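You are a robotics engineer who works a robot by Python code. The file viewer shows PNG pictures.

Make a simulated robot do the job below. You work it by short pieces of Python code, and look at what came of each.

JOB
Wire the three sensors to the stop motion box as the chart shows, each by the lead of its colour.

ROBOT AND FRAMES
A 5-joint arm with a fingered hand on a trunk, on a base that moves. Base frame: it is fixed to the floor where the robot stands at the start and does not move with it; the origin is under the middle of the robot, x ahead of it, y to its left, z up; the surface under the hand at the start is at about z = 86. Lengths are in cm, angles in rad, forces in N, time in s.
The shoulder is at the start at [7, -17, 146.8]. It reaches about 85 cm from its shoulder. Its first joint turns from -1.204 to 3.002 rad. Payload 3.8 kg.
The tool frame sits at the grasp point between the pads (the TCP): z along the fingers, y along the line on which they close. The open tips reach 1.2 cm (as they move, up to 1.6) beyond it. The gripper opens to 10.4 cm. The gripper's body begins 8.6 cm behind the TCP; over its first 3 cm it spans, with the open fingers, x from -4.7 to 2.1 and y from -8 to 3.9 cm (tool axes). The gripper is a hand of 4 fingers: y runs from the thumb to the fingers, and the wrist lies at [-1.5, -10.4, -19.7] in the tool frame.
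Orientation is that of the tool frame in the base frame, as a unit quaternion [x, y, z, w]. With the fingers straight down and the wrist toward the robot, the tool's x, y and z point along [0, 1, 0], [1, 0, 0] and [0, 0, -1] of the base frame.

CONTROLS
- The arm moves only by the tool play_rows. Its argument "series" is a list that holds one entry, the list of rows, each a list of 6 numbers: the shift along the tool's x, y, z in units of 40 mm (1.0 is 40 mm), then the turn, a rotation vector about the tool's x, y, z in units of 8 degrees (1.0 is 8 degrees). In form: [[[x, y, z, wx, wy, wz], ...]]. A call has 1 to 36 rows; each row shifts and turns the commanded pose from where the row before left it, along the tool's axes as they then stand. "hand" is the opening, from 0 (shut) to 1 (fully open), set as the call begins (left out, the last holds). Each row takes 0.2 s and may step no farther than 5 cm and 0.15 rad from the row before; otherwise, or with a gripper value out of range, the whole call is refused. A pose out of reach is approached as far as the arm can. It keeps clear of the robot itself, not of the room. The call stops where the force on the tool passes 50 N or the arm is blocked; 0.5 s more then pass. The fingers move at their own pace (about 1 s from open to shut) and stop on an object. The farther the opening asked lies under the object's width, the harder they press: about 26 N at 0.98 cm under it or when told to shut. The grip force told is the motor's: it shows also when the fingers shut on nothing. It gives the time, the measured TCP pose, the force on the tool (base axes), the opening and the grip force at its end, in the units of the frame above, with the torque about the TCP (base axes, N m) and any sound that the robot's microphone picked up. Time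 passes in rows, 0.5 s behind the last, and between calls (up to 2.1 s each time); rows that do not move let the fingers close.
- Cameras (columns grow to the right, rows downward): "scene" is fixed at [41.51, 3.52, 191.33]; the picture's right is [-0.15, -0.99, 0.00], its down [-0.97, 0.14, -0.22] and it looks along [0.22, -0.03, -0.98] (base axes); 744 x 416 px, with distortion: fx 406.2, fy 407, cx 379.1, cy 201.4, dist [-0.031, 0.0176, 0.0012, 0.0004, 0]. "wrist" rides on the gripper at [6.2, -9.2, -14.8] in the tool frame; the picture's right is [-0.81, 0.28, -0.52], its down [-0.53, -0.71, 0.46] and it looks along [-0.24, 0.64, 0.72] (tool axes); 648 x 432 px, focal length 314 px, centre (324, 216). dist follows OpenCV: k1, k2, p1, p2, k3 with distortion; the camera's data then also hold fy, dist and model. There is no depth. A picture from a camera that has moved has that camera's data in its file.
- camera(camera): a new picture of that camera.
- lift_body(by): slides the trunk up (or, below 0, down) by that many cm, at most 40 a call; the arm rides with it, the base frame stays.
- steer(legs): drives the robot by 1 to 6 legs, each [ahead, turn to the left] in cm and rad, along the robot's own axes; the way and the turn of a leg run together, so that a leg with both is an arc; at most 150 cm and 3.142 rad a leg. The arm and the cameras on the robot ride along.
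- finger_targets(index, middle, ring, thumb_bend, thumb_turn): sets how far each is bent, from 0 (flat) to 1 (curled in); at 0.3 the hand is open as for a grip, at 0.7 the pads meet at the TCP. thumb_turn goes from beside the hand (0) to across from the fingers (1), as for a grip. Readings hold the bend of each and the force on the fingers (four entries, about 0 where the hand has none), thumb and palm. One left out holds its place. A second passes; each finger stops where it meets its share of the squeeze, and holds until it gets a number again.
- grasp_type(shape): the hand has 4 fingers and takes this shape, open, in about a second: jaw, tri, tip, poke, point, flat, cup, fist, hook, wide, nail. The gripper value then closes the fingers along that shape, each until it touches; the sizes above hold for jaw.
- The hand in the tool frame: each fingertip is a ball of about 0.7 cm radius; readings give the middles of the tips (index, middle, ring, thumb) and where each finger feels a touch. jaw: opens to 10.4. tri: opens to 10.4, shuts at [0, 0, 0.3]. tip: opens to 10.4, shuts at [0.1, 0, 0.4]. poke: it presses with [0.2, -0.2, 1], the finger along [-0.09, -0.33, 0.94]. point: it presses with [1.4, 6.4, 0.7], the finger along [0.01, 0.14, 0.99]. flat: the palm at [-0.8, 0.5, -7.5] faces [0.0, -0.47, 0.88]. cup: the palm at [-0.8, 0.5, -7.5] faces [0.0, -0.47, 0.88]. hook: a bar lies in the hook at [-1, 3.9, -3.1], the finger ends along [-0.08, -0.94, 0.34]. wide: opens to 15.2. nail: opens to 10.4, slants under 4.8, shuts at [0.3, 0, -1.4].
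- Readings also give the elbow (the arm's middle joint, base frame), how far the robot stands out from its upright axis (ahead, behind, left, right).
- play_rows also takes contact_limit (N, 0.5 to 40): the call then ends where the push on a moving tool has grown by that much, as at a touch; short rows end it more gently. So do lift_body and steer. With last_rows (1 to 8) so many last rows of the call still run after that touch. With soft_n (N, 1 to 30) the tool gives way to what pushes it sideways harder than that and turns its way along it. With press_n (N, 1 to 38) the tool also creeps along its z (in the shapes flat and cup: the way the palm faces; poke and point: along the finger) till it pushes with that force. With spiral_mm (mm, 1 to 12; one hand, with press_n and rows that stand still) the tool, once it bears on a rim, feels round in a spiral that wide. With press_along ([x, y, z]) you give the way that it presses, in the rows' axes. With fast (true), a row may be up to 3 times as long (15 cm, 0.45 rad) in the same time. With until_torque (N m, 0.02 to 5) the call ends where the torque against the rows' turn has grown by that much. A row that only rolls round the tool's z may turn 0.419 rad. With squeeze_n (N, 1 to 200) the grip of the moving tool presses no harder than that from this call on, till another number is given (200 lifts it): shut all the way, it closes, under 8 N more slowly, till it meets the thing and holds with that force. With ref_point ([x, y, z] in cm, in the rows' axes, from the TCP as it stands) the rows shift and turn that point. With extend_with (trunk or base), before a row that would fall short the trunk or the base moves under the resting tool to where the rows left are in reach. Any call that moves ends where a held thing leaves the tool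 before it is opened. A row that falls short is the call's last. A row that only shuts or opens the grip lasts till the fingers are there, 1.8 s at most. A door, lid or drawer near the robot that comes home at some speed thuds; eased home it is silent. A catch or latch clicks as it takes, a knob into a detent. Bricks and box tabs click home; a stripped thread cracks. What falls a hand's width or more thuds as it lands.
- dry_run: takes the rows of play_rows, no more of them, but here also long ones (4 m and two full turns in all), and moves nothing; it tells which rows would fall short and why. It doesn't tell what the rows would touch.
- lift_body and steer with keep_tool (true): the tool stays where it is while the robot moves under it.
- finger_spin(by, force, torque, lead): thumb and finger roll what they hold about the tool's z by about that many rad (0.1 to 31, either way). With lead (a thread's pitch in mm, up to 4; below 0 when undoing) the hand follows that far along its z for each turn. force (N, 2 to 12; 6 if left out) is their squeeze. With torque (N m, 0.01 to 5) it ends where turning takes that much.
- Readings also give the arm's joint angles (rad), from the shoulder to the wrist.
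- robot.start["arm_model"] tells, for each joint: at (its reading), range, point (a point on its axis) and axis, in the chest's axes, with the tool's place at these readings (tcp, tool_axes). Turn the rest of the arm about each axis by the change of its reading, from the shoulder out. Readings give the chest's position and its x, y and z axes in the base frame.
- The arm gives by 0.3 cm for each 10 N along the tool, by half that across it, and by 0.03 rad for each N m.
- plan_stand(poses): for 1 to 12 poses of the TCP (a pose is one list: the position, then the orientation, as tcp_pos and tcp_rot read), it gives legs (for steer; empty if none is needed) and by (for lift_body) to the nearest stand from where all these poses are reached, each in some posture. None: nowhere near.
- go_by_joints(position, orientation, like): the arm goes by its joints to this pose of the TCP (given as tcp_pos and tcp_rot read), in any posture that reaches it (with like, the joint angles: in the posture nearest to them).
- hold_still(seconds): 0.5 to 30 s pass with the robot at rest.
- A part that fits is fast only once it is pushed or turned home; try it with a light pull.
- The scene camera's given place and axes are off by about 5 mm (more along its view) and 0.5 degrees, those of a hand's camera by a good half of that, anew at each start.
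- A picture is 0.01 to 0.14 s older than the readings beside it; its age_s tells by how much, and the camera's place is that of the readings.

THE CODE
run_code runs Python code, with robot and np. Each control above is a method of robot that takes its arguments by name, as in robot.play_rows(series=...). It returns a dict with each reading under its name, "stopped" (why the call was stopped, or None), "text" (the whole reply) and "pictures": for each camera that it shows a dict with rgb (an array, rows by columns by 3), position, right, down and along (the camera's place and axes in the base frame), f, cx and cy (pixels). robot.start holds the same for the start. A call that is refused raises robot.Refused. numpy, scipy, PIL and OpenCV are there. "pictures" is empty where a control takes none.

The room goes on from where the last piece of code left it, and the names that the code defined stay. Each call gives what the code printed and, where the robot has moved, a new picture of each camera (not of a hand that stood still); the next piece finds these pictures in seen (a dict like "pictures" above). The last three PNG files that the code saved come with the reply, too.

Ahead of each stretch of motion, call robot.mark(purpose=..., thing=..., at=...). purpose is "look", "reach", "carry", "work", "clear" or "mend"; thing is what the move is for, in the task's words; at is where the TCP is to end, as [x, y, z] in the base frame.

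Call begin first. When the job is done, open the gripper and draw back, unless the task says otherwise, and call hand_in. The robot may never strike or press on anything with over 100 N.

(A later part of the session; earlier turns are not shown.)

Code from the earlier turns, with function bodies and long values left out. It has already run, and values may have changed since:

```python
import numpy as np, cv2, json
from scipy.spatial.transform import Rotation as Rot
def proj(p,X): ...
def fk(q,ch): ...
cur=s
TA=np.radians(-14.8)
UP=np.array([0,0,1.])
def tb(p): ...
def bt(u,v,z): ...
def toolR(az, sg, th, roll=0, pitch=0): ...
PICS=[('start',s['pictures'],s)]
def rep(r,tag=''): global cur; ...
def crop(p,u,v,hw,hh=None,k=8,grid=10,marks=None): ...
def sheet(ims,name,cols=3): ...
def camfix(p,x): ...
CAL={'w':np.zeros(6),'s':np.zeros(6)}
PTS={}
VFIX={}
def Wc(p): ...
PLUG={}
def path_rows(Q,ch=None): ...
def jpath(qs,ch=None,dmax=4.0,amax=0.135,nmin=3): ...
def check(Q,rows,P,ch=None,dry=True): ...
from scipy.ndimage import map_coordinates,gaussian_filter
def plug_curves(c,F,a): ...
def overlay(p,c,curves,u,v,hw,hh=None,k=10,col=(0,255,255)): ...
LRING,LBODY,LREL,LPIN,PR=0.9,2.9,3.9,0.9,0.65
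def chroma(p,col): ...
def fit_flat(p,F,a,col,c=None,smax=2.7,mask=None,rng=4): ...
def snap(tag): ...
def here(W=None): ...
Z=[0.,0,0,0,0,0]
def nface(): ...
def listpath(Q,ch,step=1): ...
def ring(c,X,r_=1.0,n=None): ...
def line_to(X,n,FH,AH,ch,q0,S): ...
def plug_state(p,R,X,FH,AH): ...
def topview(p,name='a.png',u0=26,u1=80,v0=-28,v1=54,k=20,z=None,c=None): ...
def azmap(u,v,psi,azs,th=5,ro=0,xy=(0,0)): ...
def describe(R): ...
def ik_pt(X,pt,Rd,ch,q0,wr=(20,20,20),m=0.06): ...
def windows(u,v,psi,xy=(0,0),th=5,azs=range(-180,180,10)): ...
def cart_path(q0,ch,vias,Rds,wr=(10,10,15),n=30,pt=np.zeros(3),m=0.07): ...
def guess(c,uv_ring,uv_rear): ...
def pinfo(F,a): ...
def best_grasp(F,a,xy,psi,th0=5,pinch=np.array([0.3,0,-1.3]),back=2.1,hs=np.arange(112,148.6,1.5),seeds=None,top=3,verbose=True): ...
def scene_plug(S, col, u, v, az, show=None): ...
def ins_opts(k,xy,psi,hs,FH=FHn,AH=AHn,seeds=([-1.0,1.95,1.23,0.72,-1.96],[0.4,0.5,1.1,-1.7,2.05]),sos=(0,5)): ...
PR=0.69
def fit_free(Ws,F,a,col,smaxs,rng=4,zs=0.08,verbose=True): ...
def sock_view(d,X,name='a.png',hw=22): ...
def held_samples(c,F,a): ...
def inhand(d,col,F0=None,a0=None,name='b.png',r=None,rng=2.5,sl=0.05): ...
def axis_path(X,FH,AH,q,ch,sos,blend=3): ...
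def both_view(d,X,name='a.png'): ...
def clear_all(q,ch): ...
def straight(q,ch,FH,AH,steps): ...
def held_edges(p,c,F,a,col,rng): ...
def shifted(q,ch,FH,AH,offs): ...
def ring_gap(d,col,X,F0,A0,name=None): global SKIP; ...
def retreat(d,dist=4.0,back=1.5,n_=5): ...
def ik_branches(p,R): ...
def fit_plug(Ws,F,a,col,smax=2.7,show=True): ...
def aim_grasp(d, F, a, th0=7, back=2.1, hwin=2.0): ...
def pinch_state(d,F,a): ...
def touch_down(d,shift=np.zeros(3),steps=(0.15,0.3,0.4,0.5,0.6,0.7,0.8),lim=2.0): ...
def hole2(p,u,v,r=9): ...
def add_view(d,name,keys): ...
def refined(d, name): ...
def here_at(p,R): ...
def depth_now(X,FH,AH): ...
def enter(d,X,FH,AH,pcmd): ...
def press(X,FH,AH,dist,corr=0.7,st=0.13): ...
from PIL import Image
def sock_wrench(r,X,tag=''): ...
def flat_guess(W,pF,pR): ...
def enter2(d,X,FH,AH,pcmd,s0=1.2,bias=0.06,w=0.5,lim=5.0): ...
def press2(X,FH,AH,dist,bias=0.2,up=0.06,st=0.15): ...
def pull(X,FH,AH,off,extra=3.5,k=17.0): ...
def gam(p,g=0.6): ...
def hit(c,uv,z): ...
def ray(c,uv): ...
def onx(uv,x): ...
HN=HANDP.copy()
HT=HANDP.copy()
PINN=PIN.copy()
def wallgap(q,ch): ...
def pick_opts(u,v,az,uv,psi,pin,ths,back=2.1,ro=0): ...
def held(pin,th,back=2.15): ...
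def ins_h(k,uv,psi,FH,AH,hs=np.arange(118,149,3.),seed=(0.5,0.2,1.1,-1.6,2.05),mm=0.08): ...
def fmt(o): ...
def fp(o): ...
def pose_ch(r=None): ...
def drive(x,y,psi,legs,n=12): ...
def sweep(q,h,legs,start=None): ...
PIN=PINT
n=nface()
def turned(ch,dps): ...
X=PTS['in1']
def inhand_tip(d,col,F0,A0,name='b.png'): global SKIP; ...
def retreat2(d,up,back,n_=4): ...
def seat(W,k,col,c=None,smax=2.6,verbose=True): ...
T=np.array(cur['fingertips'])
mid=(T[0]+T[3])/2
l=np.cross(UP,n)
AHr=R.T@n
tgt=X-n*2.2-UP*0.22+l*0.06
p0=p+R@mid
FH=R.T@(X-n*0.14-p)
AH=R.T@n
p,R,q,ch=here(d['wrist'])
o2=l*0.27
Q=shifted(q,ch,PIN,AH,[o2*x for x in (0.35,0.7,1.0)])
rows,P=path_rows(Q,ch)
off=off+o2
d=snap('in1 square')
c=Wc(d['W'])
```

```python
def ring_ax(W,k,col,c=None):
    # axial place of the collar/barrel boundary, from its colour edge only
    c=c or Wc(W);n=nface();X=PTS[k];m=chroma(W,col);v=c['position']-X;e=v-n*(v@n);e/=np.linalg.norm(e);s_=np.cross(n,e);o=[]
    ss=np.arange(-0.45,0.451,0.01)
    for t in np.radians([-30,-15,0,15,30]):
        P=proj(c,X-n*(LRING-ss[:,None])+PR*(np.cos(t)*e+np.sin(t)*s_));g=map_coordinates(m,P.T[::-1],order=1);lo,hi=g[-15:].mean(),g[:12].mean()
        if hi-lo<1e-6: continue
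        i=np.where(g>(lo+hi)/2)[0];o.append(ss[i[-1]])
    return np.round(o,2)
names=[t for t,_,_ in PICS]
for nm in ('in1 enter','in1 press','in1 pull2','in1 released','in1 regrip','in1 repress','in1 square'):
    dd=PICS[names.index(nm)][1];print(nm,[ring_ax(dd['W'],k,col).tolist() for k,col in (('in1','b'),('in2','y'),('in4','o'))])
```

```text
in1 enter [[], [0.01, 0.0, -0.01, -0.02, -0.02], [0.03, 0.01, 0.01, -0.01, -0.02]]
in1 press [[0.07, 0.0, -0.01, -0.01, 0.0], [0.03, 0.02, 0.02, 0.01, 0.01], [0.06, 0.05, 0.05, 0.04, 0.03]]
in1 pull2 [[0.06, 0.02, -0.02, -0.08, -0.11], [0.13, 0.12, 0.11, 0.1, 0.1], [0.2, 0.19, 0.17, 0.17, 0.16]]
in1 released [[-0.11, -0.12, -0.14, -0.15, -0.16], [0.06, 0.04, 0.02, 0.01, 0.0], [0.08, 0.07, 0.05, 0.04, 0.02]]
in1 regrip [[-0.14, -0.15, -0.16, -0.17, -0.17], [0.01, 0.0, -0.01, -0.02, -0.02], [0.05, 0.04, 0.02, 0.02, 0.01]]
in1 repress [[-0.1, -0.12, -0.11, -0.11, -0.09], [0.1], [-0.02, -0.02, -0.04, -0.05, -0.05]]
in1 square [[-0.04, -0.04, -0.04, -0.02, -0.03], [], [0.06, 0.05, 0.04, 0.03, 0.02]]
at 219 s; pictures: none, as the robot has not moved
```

```python
p,R,q,ch=here(d['wrist'])
Q=shifted(q,ch,PIN,AH,[(-n*0.7-l*0.33)*x for x in (0.4,0.8,1.0)]);rows,P=path_rows(Q,ch)
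r=rep(robot.play_rows(series=[rows]),'unload');depth_now(X,FH,AH)
p,R,q,ch=here();Q=shifted(q,ch,PIN,AH,[(-n*0.4+UP*0.08)*x for x in (0.5,1.0)]);rows,P=path_rows(Q,ch)
r=rep(robot.play_rows(series=[[Z]+rows],hand=0.2),'open')
d=snap('in1 open');c=Wc(d['W']);sheet([overlay(gam(d['W']),c,plug_curves(c,X,n),305,275,50,45,9),crop(gam(d['W']),305,275,50,45,9)],'b.png')
print([ring_ax(d['W'],k,col).tolist() for k,col in (('in1','b'),('in2','y'),('in4','o'))]);p,R=d['pose'];T=np.array(cur['fingertips']);print(tb(p+R@((T[0]+T[3])/2)-X))
```

```text
unload | stop: None | t 219.7 | tcp [70.33, -0.32, 91.07] tb [68.08 17.66 91.07] | F [-1.6, -0.1, -3.5] M [0.0, 0.01, -0.01] | gap 0.88 grip 14.7
   q [ 0.18  0.61  1.17 -1.64  2.59] chest [3.09, 8.53, 143.23] xyh [3.13, 8.64, 0.851] out [47.2, 27.2, 30.9, 58.4] tips [[0.23, 1.02, 0.41], [-0.94, -0.23, -5.94], [-2.67, -0.49, -6.62], [0.04, -1.18, 0.16]] ff [9.8, 0.1, 0.0, 0.1, 8.6, 0.1]
   extra {'touch': [[0.26, 0.6, 0.28], None, None, [-0.09, -0.67, 0.08]], "joints allow a turn about the tool's z of": [0.0, 0.0]}
   depth 1.15 left 0.00 up 0.01 | force axial -1.5 left -0.5 up -3.5 heard None
open | stop: None | t 221.4 | tcp [69.86, -0.22, 91.18] tb [67.6  17.63 91.18] | F [0.1, -0.5, 0.2] M [0.01, 0.01, 0.0] | gap 2.02 grip 0.0
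   q [ 0.16  0.61  1.2  -1.66  2.6 ] chest [3.13, 8.49, 143.32] xyh [3.12, 8.63, 0.851] out [46.9, 27.2, 30.9, 58.1] tips [[0.03, 1.85, 0.42], [-0.97, -0.44, -4.75], [-2.52, -0.67, -5.51], [0.01, -1.85, 0.36]] ff [0.1, 0.0, 0.0, 0.0, 0.0, 0.0]
   extra {"joints allow a turn about the tool's z of": [0.0, 0.0]}
[[0.02, 0.02, 0.03, 0.02, 0.03], [0.07, 0.05, 0.04, 0.02, 0.02], [0.09, 0.08, 0.07, 0.06, 0.06]]
[-2.03  0.08 -0.1 ]
at 221 s; pictures: scene, wrist, b.png
```

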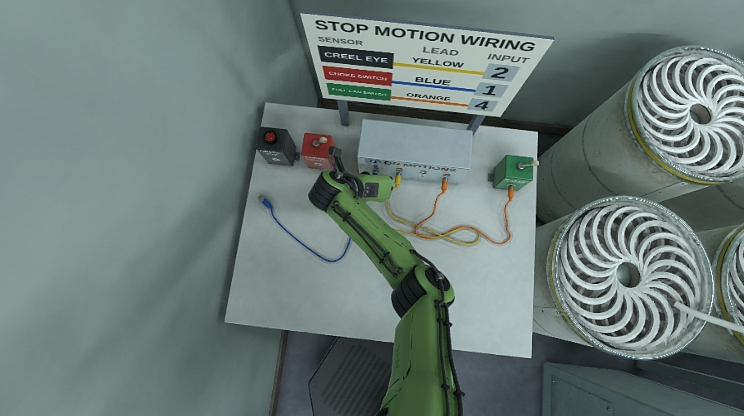

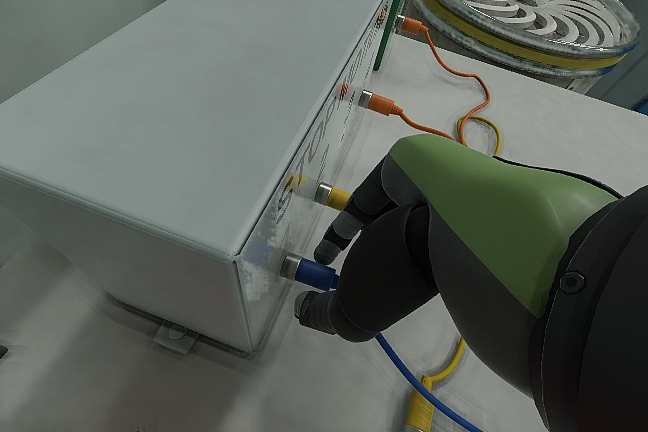

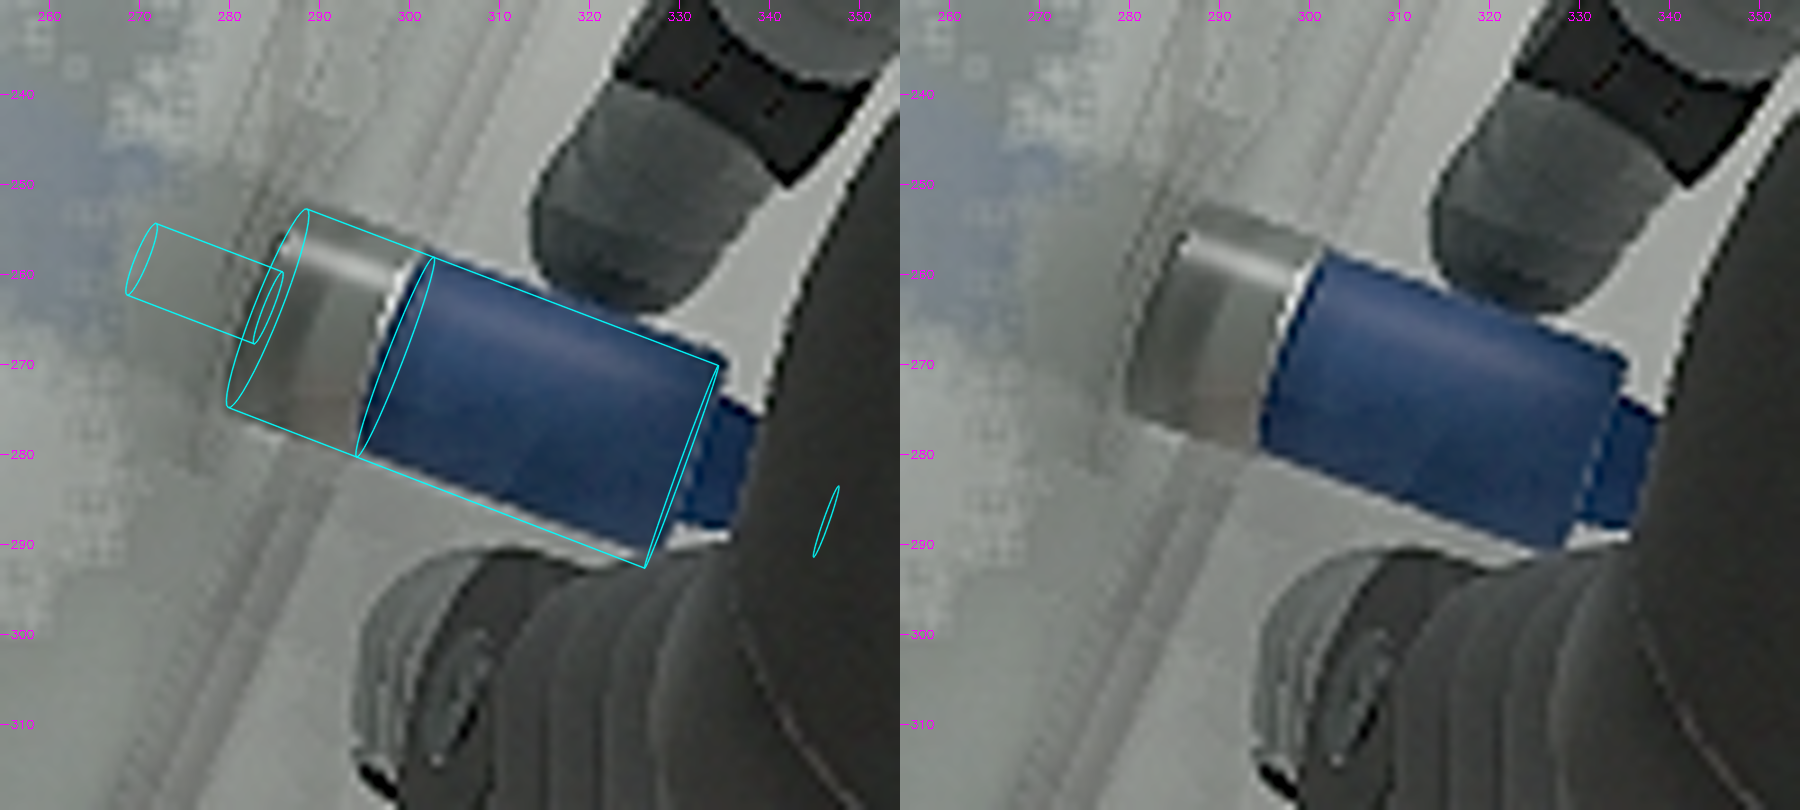

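```python
p,R,q,ch=here(d['wrist']);FH=R.T@(X-p);AH=R.T@n
robot.mark(purpose='work',thing='light pull on the blue plug in input 1',at=list(np.round(p-n*0.1,2)))
Q=shifted(q,ch,PIN,AH,[-n*0.32*x for x in (0.5,1.0)]);rows,P=path_rows(Q,ch)
r=rep(robot.play_rows(series=[[Z,Z,Z]+rows+[Z,Z]],hand=0,squeeze_n=9),'pull');depth_now(X,FH,AH)
d=snap('in1 pull3');c=Wc(d['W']);sheet([overlay(gam(d['W']),c,plug_curves(c,X,n),305,275,50,45,9),crop(gam(d['W']),305,275,50,45,9)],'b.png')
print([ring_ax(d['W'],k,col).tolist() for k,col in (('in1','b'),('in2','y'),('in4','o'))])
```

```text
pull | stop: None | t 223.6 | tcp [69.9, -0.18, 91.09] tb [67.63 17.68 91.09] | F [4.0, -1.1, -0.8] M [0.0, -0.02, -0.06] | gap 0.66 grip 9.0
   q [ 0.16  0.61  1.2  -1.66  2.6 ] chest [3.25, 8.47, 143.29] xyh [3.12, 8.63, 0.851] out [46.9, 27.2, 30.9, 57.7] tips [[0.14, 1.02, 0.45], [-0.82, -0.31, -5.8], [-2.56, -0.5, -6.47], [0.12, -1.18, 0.3]] ff [8.5, 0.0, 0.0, 0.0, 8.6, 0.1]
   extra {'mean force': [3.04, -1.47, 0.26], 'touch': [[0.25, 0.55, 0.26], None, None, [0.05, -0.69, 0.14]], "joints allow a turn about the tool's z of": [0.0, 0.0]}
   depth 0.86 left -0.03 up -0.08 | force axial 3.3 left -0.6 up 0.3 heard None
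[[0.09, 0.08, 0.07, 0.07, 0.08], [0.08, 0.07, 0.06, 0.06, 0.05], [0.13, 0.12, 0.11, 0.1, 0.09]]
at 224 s; pictures: scene, wrist, b.png
```

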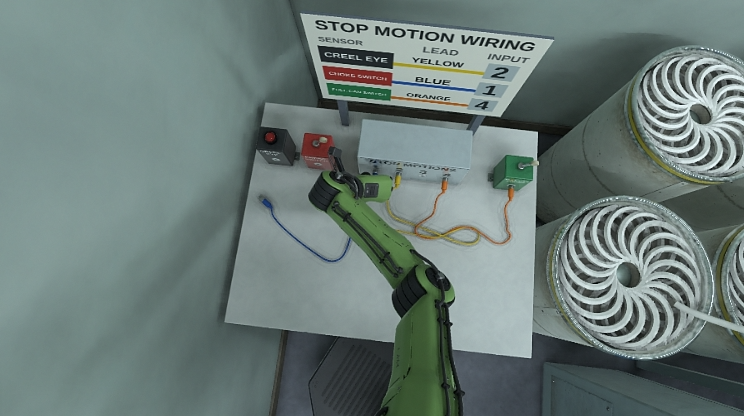

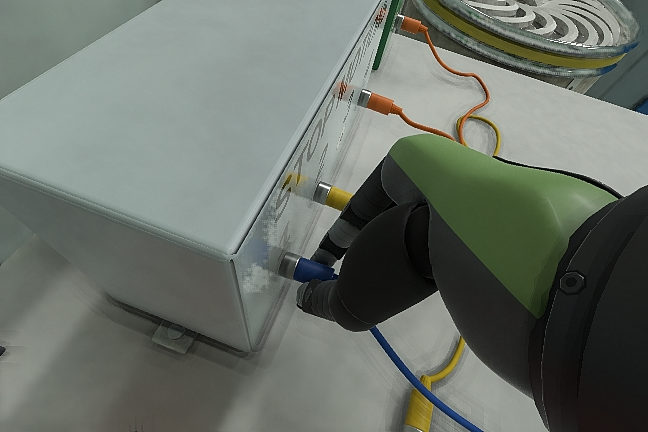

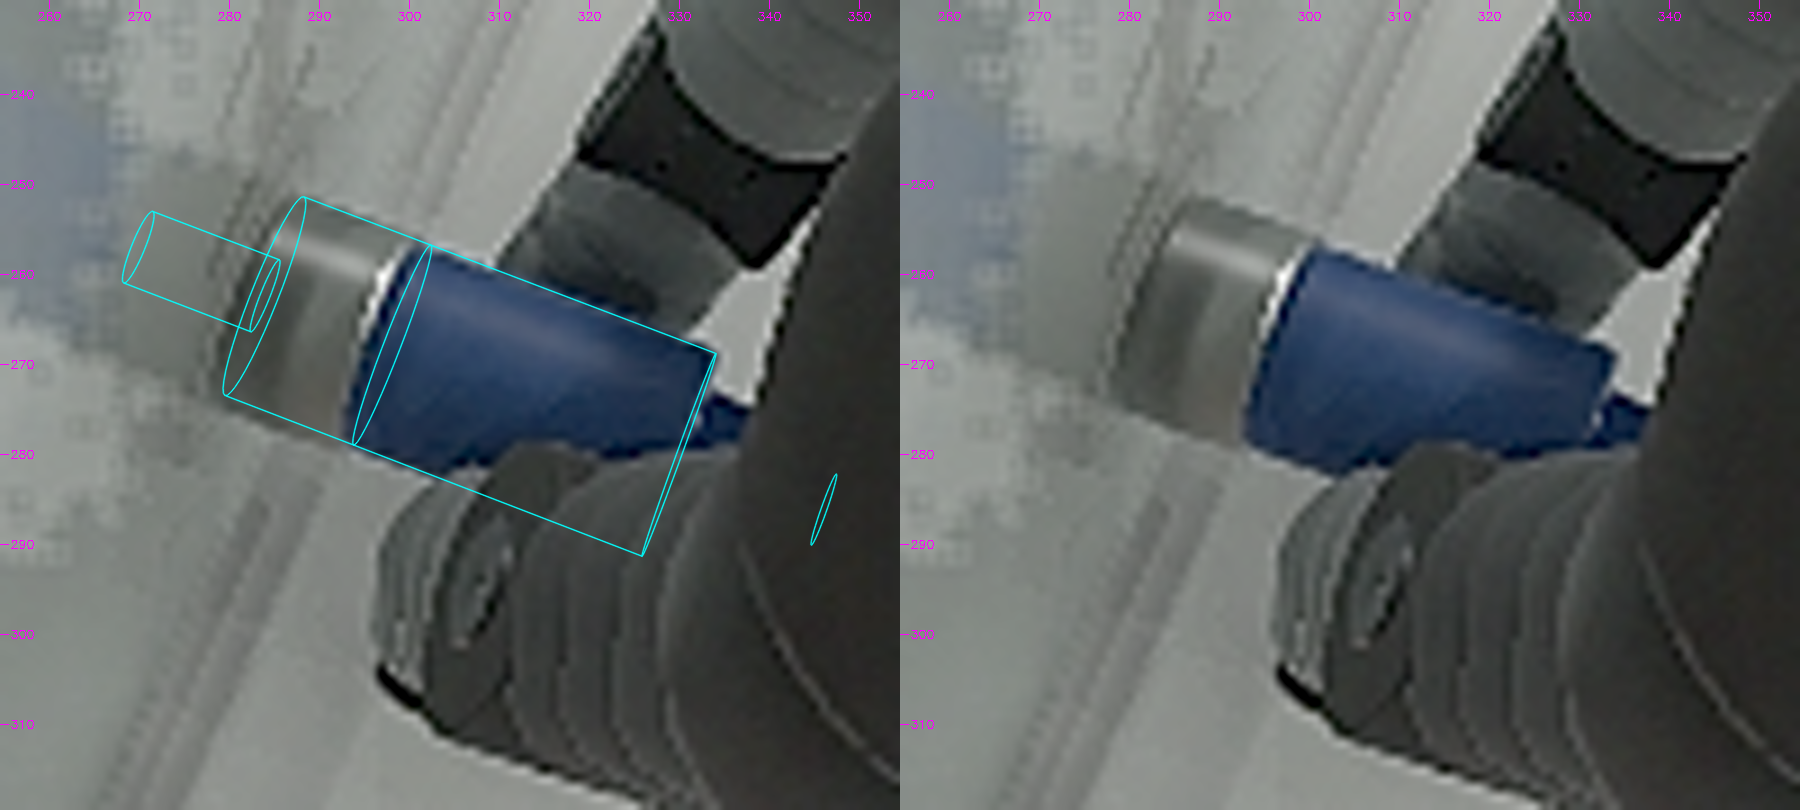

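```python
rows,P=retreat2(d,4.0,3.0,n_=4)
robot.mark(purpose='clear',thing='blue lead plug in input 1',at=list(np.round(P[-1][0],2)))
r=rep(robot.play_rows(series=[[Z]+rows],hand=0.25),'release')
d=snap('in1 done');topview(d['scene']);print([ring_ax(d['W'],k,col).tolist() for k,col in (('in1','b'),('in2','y'),('in4','o'))])
PLUG['b1']=scene_plug(d['scene'],'b',59.3,45.5,52)
Image.fromarray(d['wrist']['rgb']).resize((1296,864),Image.LANCZOS).save('b.png')
```

```text
rows 4 max [1.6  0.01] min clear (1.4, 6) min margin 0.13 tcp z min 91.2
release | stop: None | t 225.9 | tcp [66.67, 0.6, 95.26] tb [64.3  17.61 95.26] | F [-0.6, -0.1, -0.1] M [0.0, 0.01, 0.0] | gap 2.82 grip 0.1
   q [ 0.08  0.63  1.45 -1.88  2.62] chest [3.04, 8.53, 143.25] xyh [3.12, 8.63, 0.851] out [46.2, 27.2, 30.9, 55.2] tips [[-0.05, 2.02, 0.46], [-0.86, -0.43, -4.7], [-2.46, -0.66, -5.57], [0.01, -2.11, 0.25]] ff [0.0, 0.0, 0.1, 0.0, 0.0, 0.0]
   extra {"joints allow a turn about the tool's z of": [0.0, 0.0]}
[[0.02, 0.02, 0.01, 0.02, 0.01], [0.03, 0.03, 0.01, 0.0, 0.0], [0.06, 0.05, 0.04, 0.03, 0.02]]
  scene centre [59.31 45.81] az 54.7 misfit 0.01
at 226 s; pictures: scene, wrist, a.png, b.png
```

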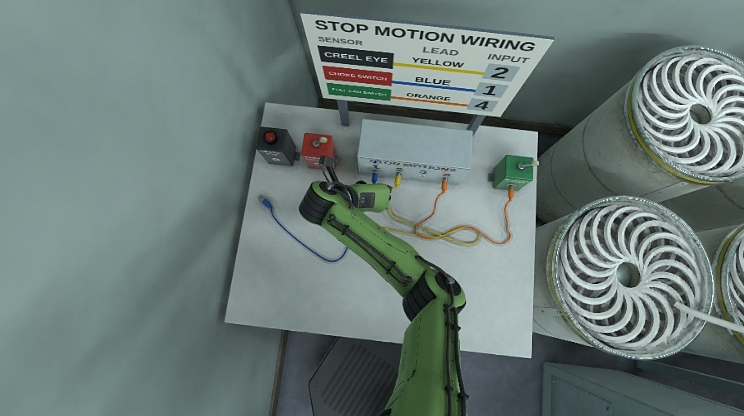

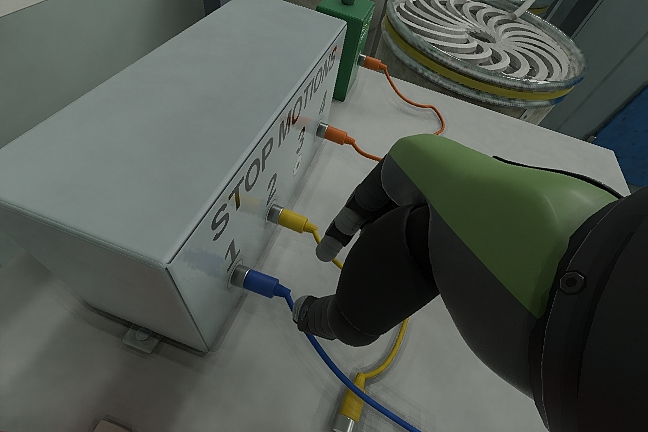

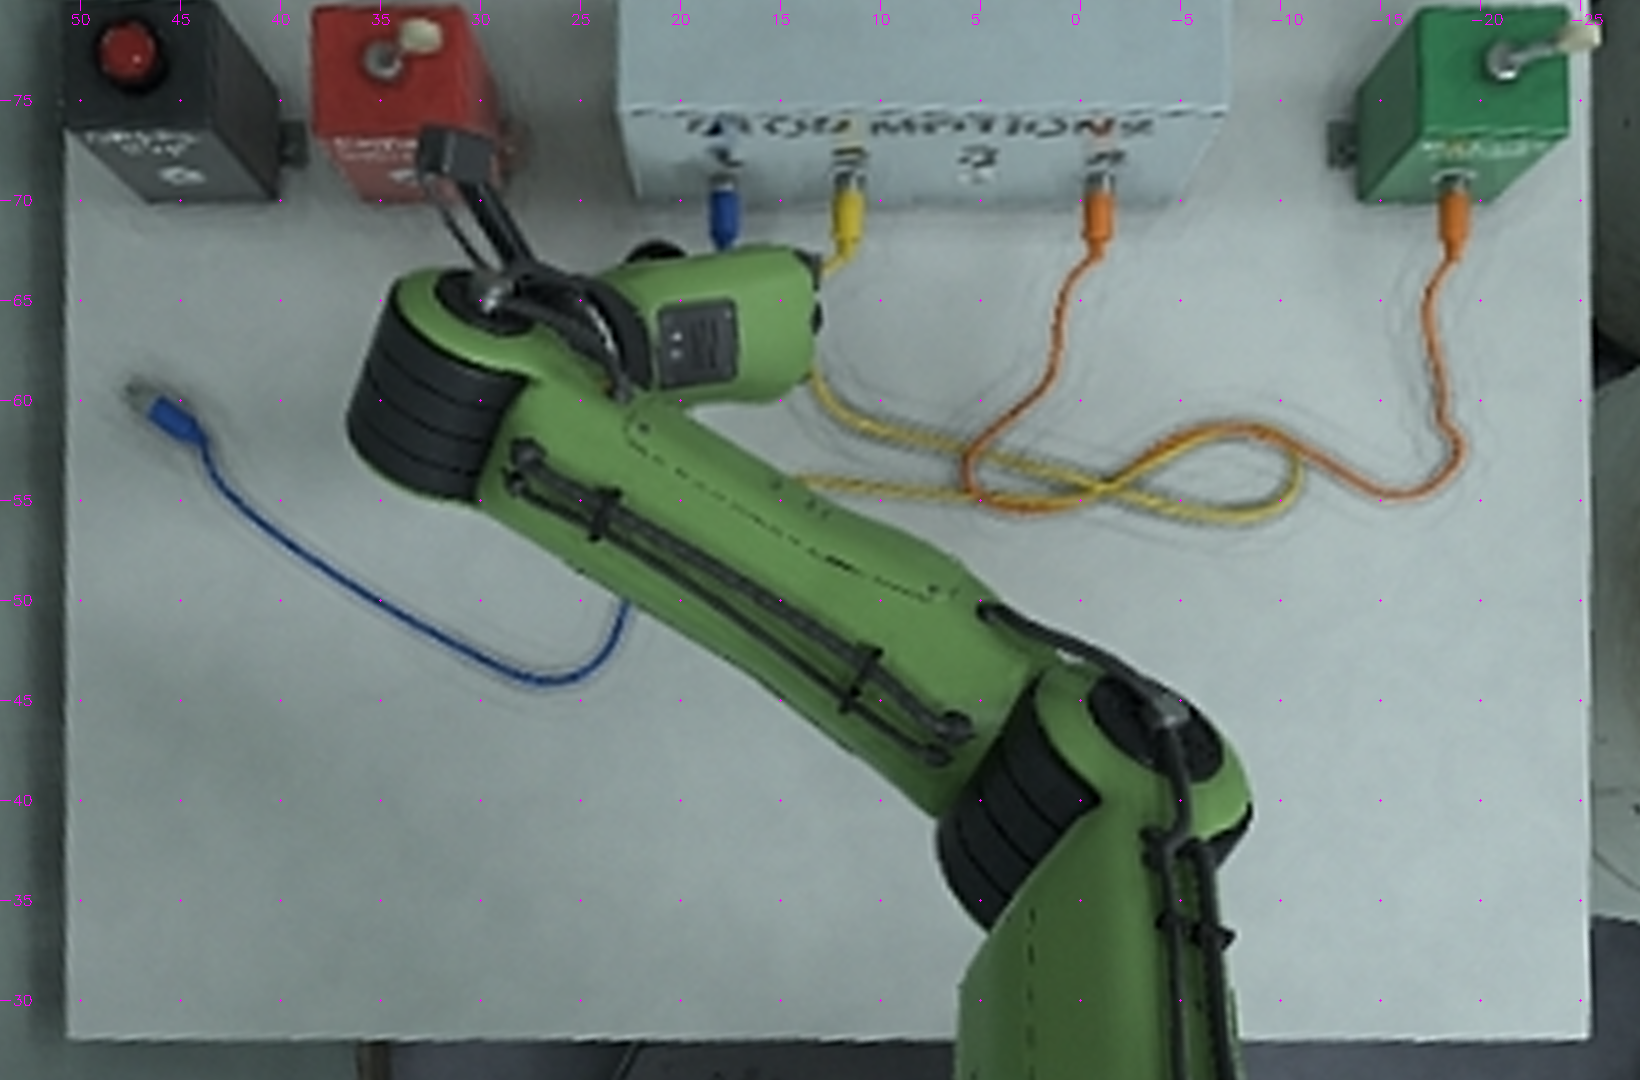

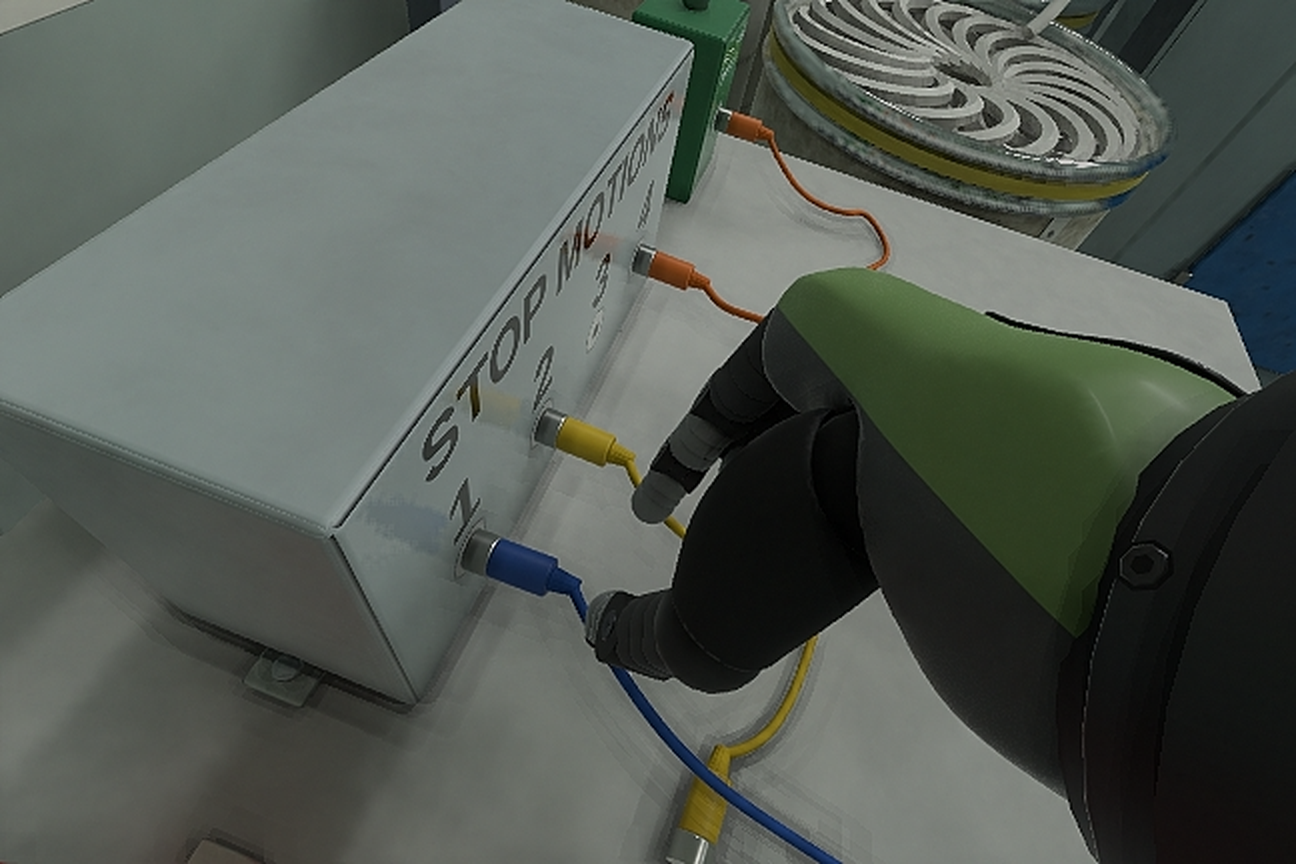

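```python
HN[4]=[-0.9,1.4,-2.6,0.9];HN[5]=[-2.6,1.4,-3.1,0.9];HN[8]=[0.2,-3.6,-2.1,0.9];HT[4]=HN[4];HT[5]=HN[5]
HANDP=HN;PIN=PINN
x0,y0,ps0=pose_ch();uv0=tb(np.array([x0,y0,0]))[:2];print(uv0)
for psi in (66,70,74,78,82,86):
    for az_,ths in ((60,(27,)),(65,(23,26))):
        o=pick_opts(59.25,45.95,az_,uv0,psi,PINN,ths,ro=0)
        print(psi,az_,[(x[0],x[1],x[3],x[4]) for x in o])
for psi in (46,52,58,64,70,76): print('red',psi,[(x[0],x[1],x[2],x[3]) for x in ins_h('red',uv0,psi,*held(PINN,25),hs=np.arange(124,148.1,2.))])
print(describe(toolR(1.0,1,0.2,0.1)))
```

```text
[0.81 9.14]
66 60 [(27, 122.7, 0.31, (1.2, 21))]
66 65 [(23, 126.5, 0.42, (1.0, 21)), (26, 125.7, 0.44, (1.8, 21))]
70 60 [(27, 128.7, 0.47, (1.2, 21))]
70 65 [(23, 131.9, 0.57, (1.0, 21)), (26, 130.7, 0.58, (1.8, 21))]
74 60 [(27, 133.2, 0.59, (1.2, 21))]
74 65 [(23, 136.1, 0.69, (1.0, 21)), (26, 134.6, 0.69, (1.8, 21))]
78 60 [(27, 136.9, 0.55, (1.2, 21))]
78 65 [(23, 139.6, 0.68, (1.0, 21)), (26, 137.9, 0.61, (1.8, 21))]
82 60 [(27, 140.1, 0.47, (1.2, 21))]
82 65 [(23, 142.6, 0.61, (1.0, 21)), (26, 140.8, 0.52, (1.8, 21))]
86 60 [(27, 142.9, 0.4, (1.2, 21))]
86 65 [(23, 145.2, 0.54, (1.0, 21)), (26, 143.2, 0.45, (1.8, 21))]
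red 46 [(np.float64(130.0), 24, 0.09, 12.5), (np.float64(132.0), 25, 0.15, 12.7), (np.float64(134.0), 26, 0.22, 12.9), (np.float64(136.0), 26, 0.26, 13.2), (np.float64(138.0), 27, 0.25, 13.4), (np.float64(140.0), 28, 0.23, 13.8), (np.float64(142.0), 29, 0.22, 14.1), (np.float64(144.0), 30, 0.22, 14.5), (np.float64(146.0), 31, 0.21, 14.9), (np.float64(148.0), 33, 0.2, 15.3)]
red 52 [(np.float64(134.0), 18, 0.13, 10.4), (np.float64(136.0), 19, 0.19, 10.7), (np.float64(138.0), 20, 0.22, 11.0), (np.float64(140.0), 21, 0.2, 11.4), (np.float64(142.0), 22, 0.19, 11.7), (np.float64(144.0), 23, 0.18, 12.2), (np.float64(146.0), 25, 0.17, 12.7), (np.float64(148.0), 27, 0.16, 13.3)]
red 58 [(np.float64(136.0), 10, 0.11, 8.1), (np.float64(138.0), 12, 0.18, 8.5), (np.float64(140.0), 13, 0.19, 8.9), (np.float64(142.0), 14, 0.17, 9.3), (np.float64(144.0), 16, 0.16, 9.9), (np.float64(146.0), 18, 0.14, 10.4), (np.float64(148.0), 20, 0.13, 11.2)]
red 64 [(np.float64(138.0), 3, 0.11, 6.1), (np.float64(140.0), 5, 0.18, 6.5), (np.float64(142.0), 7, 0.17, 7.0), (np.float64(144.0), 9, 0.15, 7.6), (np.float64(146.0), 11, 0.13, 8.3), (np.float64(148.0), 14, 0.12, 9.2)]
red 70 [(np.float64(140.0), -3, 0.14, 4.4), (np.float64(142.0), 0, 0.18, 5.0), (np.float64(144.0), 2, 0.16, 5.7), (np.float64(146.0), 5, 0.14, 6.6)]
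red 76 [(np.float64(140.0), -9, 0.12, 2.7), (np.float64(142.0), -6, 0.2, 3.5)]
[70.9 11.4  5.8]
at 226 s; pictures: none, as the robot has not moved
```

```python
p,R,q,ch=here(d['wrist']);h=ch[0][2];dps=np.radians(72)-ps0;c2=turned(ch,dps)
o=pick_opts(59.25,45.95,64,uv0,72,PINN,(25,))[0];print(o);qg=o[2];pg,Rg=fk(qg,c2);print(tb(pg))
qh=ik_pt(pg+bt(-2.2,-5.5,0.6),np.zeros(3),Rg,c2,qg,(10,10,6),m=0.08);print(qh,describe(fk(qh,c2)[1]),tb(fk(qh,c2)[0]))
HANDP=HT
Q,rows,P=jpath([q,qh],ch,dmax=3);check(Q,rows,P,ch);listpath(Q,ch);sweep(qh,h,[[0,dps]])
```

```text
(25, 133.0, array([-0.12,  0.77,  1.56, -1.39,  2.23]), 0.61, (1.4, 21))
[59.34 45.38 95.73]
[-0.36  0.85  1.77 -1.44  2.41] [65.3 25.9 -2.2] [57.14 39.88 96.33]
rows 7 max [0.97 0.12] min clear (1.94, 9) min margin 0.13 tcp z min 95.2
every row is in reach
[ 0.08  0.63  1.45 -1.88  2.62] tb [64.32 17.6  95.22] az 0 el 0 clear (4.75, 6)
[ 0.04  0.65  1.48 -1.84  2.6 ] tb [64.81 16.94 95.23] az 3 el 1 clear (4.18, 6)
[-0.02  0.68  1.53 -1.77  2.57] tb [65.37 16.16 95.33] az 9 el 2 clear (3.43, 8)
[-0.1   0.72  1.58 -1.7   2.53] tb [65.79 15.49 95.53] az 15 el 4 clear (2.72, 9)
[-0.18  0.76  1.64 -1.62  2.5 ] tb [65.91 15.09 95.8 ] az 22 el 4 clear (2.15, 9)
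[-0.25  0.8   1.69 -1.54  2.46] tb [65.67 14.96 96.04] az 29 el 4 clear (1.94, 9)
[-0.32  0.83  1.74 -1.48  2.43] tb [65.19 15.03 96.23] az 35 el 4 clear (2.03, 9)
[-0.36  0.85  1.77 -1.44  2.41] tb [64.7  15.16 96.33] az 40 el 4 clear (2.26, 9)
  sweep clear (2.25, 9) wall (7.0, 21) end base [0.8 9.1] psi 72.0 tcp [57.  40.1 96.3]
at 226 s; pictures: scene, wrist
```

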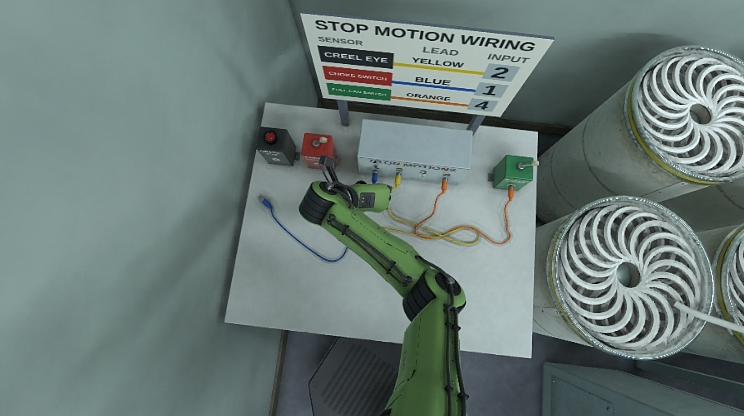

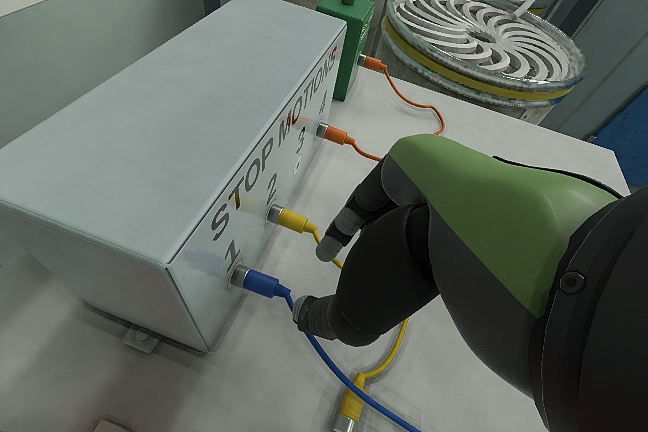

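```python
qh=ik_pt(pg+bt(-3.5,-5.5,0.6),np.zeros(3),Rg,c2,qg,(10,10,6),m=0.08)
qm=(q+qh)/2;pm,Rm=fk(qm,ch);qm=ik_pt((p+fk(qh,ch)[0])/2+UP*0.2,np.zeros(3),Rm,ch,qm,(10,10,6),m=0.08)
Q,rows,P=jpath([q,qm,qh],ch,dmax=3);check(Q,rows,P,ch);sweep(qh,h,[[0,dps]])
robot.mark(purpose='reach',thing='free plug of the blue lead',at=list(np.round(bt(59.3,45.4,85.5),2)))
r=rep(robot.play_rows(series=[rows]),'swing');assert r['stopped'] is None
r=rep(robot.steer(legs=[[0,float(dps)]]),'turn');assert r['stopped'] is None
r=rep(robot.grasp_type(shape='nail'),'nail');HANDP=HN;PIN=PINN
d=snap('b1 hover');topview(d['scene'])
c=Wc(d['W']);F,a=fit_flat(d['W'],*PLUG['b1'],'b');print(pinfo(F,a));uv=proj(c,F-a*1.5)[0];sheet([overlay(gam(d['W']),c,plug_curves(c,F,a),*uv,50,40,9)],'b.png')
```

```text
rows 7 max [0.46 0.12] min clear (3.43, 9) min margin 0.13 tcp z min 95.2
every row is in reach
  sweep clear (3.42, 9) wall (6.9, 21) end base [0.8 9.1] psi 72.0 tcp [55.7 40.1 96.3]
swing | stop: None | t 227.6 | tcp [65.3, -1.09, 96.38] tb [63.41 15.63 96.38] | F [-0.4, -0.5, -0.4] M [0.01, 0.02, 0.02] | gap 2.82 grip 0.0
   q [-0.36  0.83  1.81 -1.48  2.41] chest [3.05, 8.49, 143.25] xyh [3.12, 8.63, 0.851] out [38.8, 27.2, 30.9, 57.2] tips [[-0.05, 2.02, 0.46], [-0.86, -0.43, -4.7], [-2.46, -0.66, -5.57], [0.01, -2.11, 0.25]] ff [0.0, 0.0, 0.0, 0.0, 0.0, 0.1]
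   extra {"joints allow a turn about the tool's z of": [0.0, 0.0]}
turn | stop: None | t 229.5 | tcp [64.17, 24.69, 96.37] tb [55.73 40.26 96.37] | F [0.7, -0.1, -0.9] M [0.03, 0.01, 0.04] | gap 2.82 grip 0.1
   q [-0.36  0.83  1.81 -1.48  2.41] chest [3.06, 8.55, 143.25] xyh [3.0, 8.6, 1.254] out [38.8, 27.2, 30.9, 57.2] tips [[-0.05, 2.02, 0.46], [-0.86, -0.43, -4.7], [-2.46, -0.66, -5.57], [0.01, -2.11, 0.25]] ff [0.0, 0.1, 0.0, 0.1, 0.0, 0.0]
nail | stop: None | t 230.4 | tcp [64.12, 24.44, 96.51] tb [55.75 40.01 96.51] | F [-0.3, 0.0, 0.7] M [0.03, 0.0, -0.02] | gap 9.52 grip 0.1
   q [-0.36  0.83  1.81 -1.48  2.41] chest [3.07, 8.52, 143.25] xyh [3.0, 8.6, 1.254] out [38.8, 27.2, 30.9, 59.3] tips [[0.04, 5.33, 0.41], [-0.86, -0.43, -4.7], [-2.46, -0.66, -5.57], [0.04, -5.87, 0.25]] ff [0.0, 0.0, 0.0, 0.0, 0.0, 0.0]
  fit [70.05 29.89 86.81] az 38.7 n 27 rms 0.08 db -0.33
centre [59.2  45.59] az 53.5
at 231 s; pictures: scene, wrist, a.png, b.png
```

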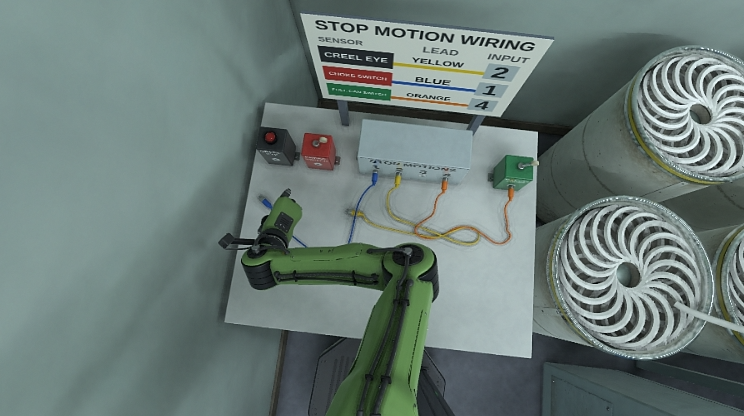

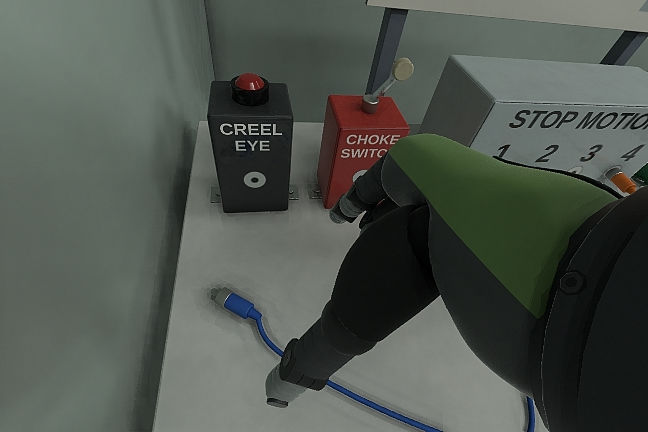

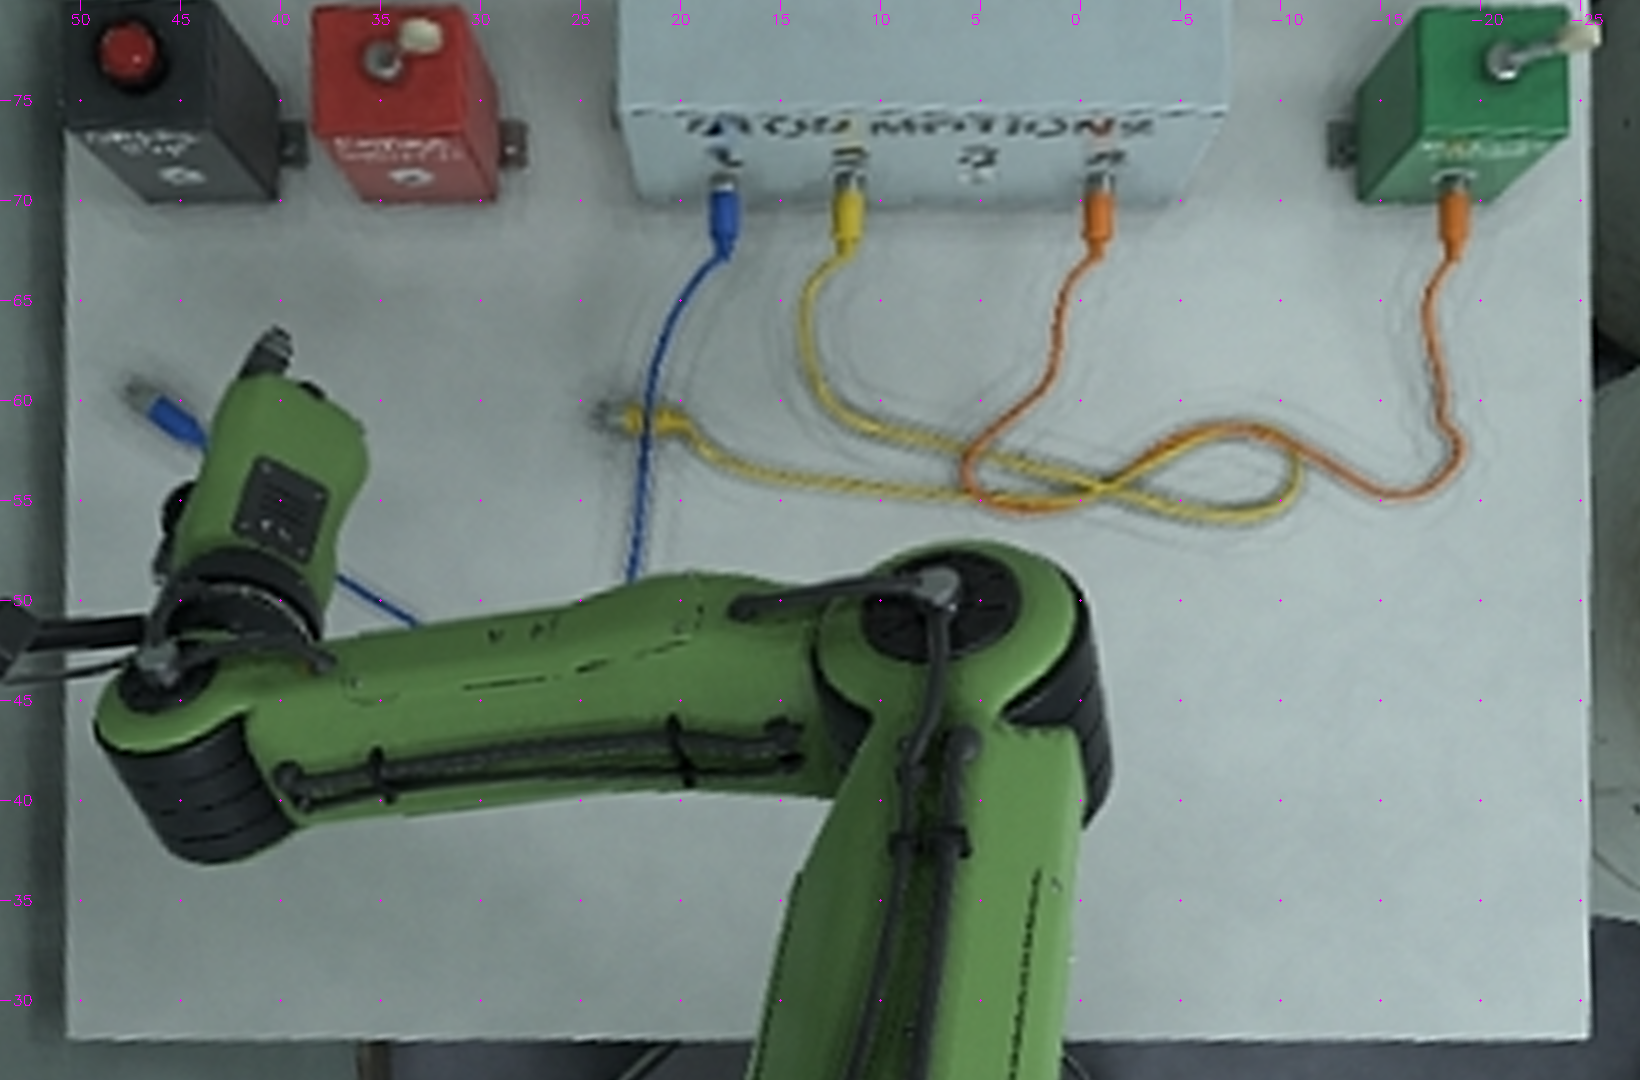

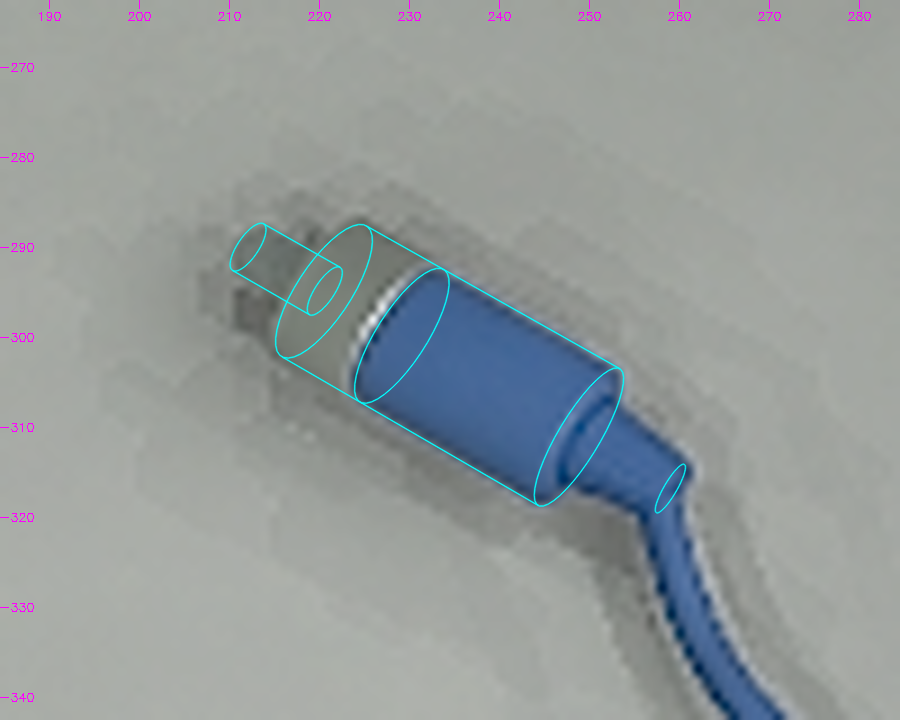

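```python
add_view(d,'hovb1',['black']);cfix=camfix(d['W'],CAL['w']+VFIX['hovb1']);F,a=fit_flat(d['W'],F,a,'b',c=cfix);print(pinfo(F,a));PLUG['b1']=(F,a)
p,R,q,ch=here_at(*refined(d,'hovb1'));Xp=F-a*2.1;Rd=toolR(np.radians(61)+TA,1,np.radians(25.5));best=None
for dz in np.arange(-14,-6,0.2):
    c2=(ch[0]+[0,0,dz],ch[1]);qq=ik_pt(Xp,PIN,Rd,c2,q,(20,10,10));er=np.linalg.norm(Rot.from_matrix(Rd.T@fk(qq,c2)[1]).as_rotvec(degrees=True))
    if best is None or er<best[0]: best=(er,dz,qq,c2)
er,dz,qg,c2=best;print(er,dz,qg,describe(fk(qg,c2)[1]),wallgap(qg,c2),np.round(clear_all(qg,c2)[6:16],2))
Q,rows,P=jpath([q,qg],ch,dmax=2.0,nmin=5);check(Q,rows,P,ch);print(min(wallgap(x,ch) for x in Q))
```

```text
black [253.66 179.53] [254.3 179.7]
wrist [ 0.16 -0.03 -0.01] [-0.16 -0.04 -0.24] sd [0.04 0.05 0.06] [0.09 0.07 0.08]
scene [0.12 0.06 0.26] [ 0.05  0.39 -0.06]
table z 86.12 sock z 90.99 u 69.91 ang -14.77 sd [0.06 0.06 0.04] cost 30.5 349
big [('tool', 2, [0.3, 1.5]), ('tool', 6, [-1.8, -1.4]), ('W0', 'greenBL', [0.5, 1.7]), ('W1', 'greenBL', [-1.0, -1.3])]
[-0.02 -0.   -0.01  0.   -0.   -0.  ]
  fit [70.06 29.92 86.81] az 38.8 n 27 rms 0.08 db -0.33
centre [59.21 45.62] az 53.6
0.0614838786817116 -11.20000000000001 [-0.11  0.77  1.58 -1.45  2.26] [61.  25.5  0. ] (1.3, 21) [-0.09 -0.11  0.03  2.02  0.29  0.01  4.92  2.9   0.31  1.84]
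rows 5 max [1.57 0.01] min clear (1.29, 21) min margin 0.53 tcp z min 96.4
every row is in reach
(1.3, 21)
at 231 s; pictures: scene, wrist
```

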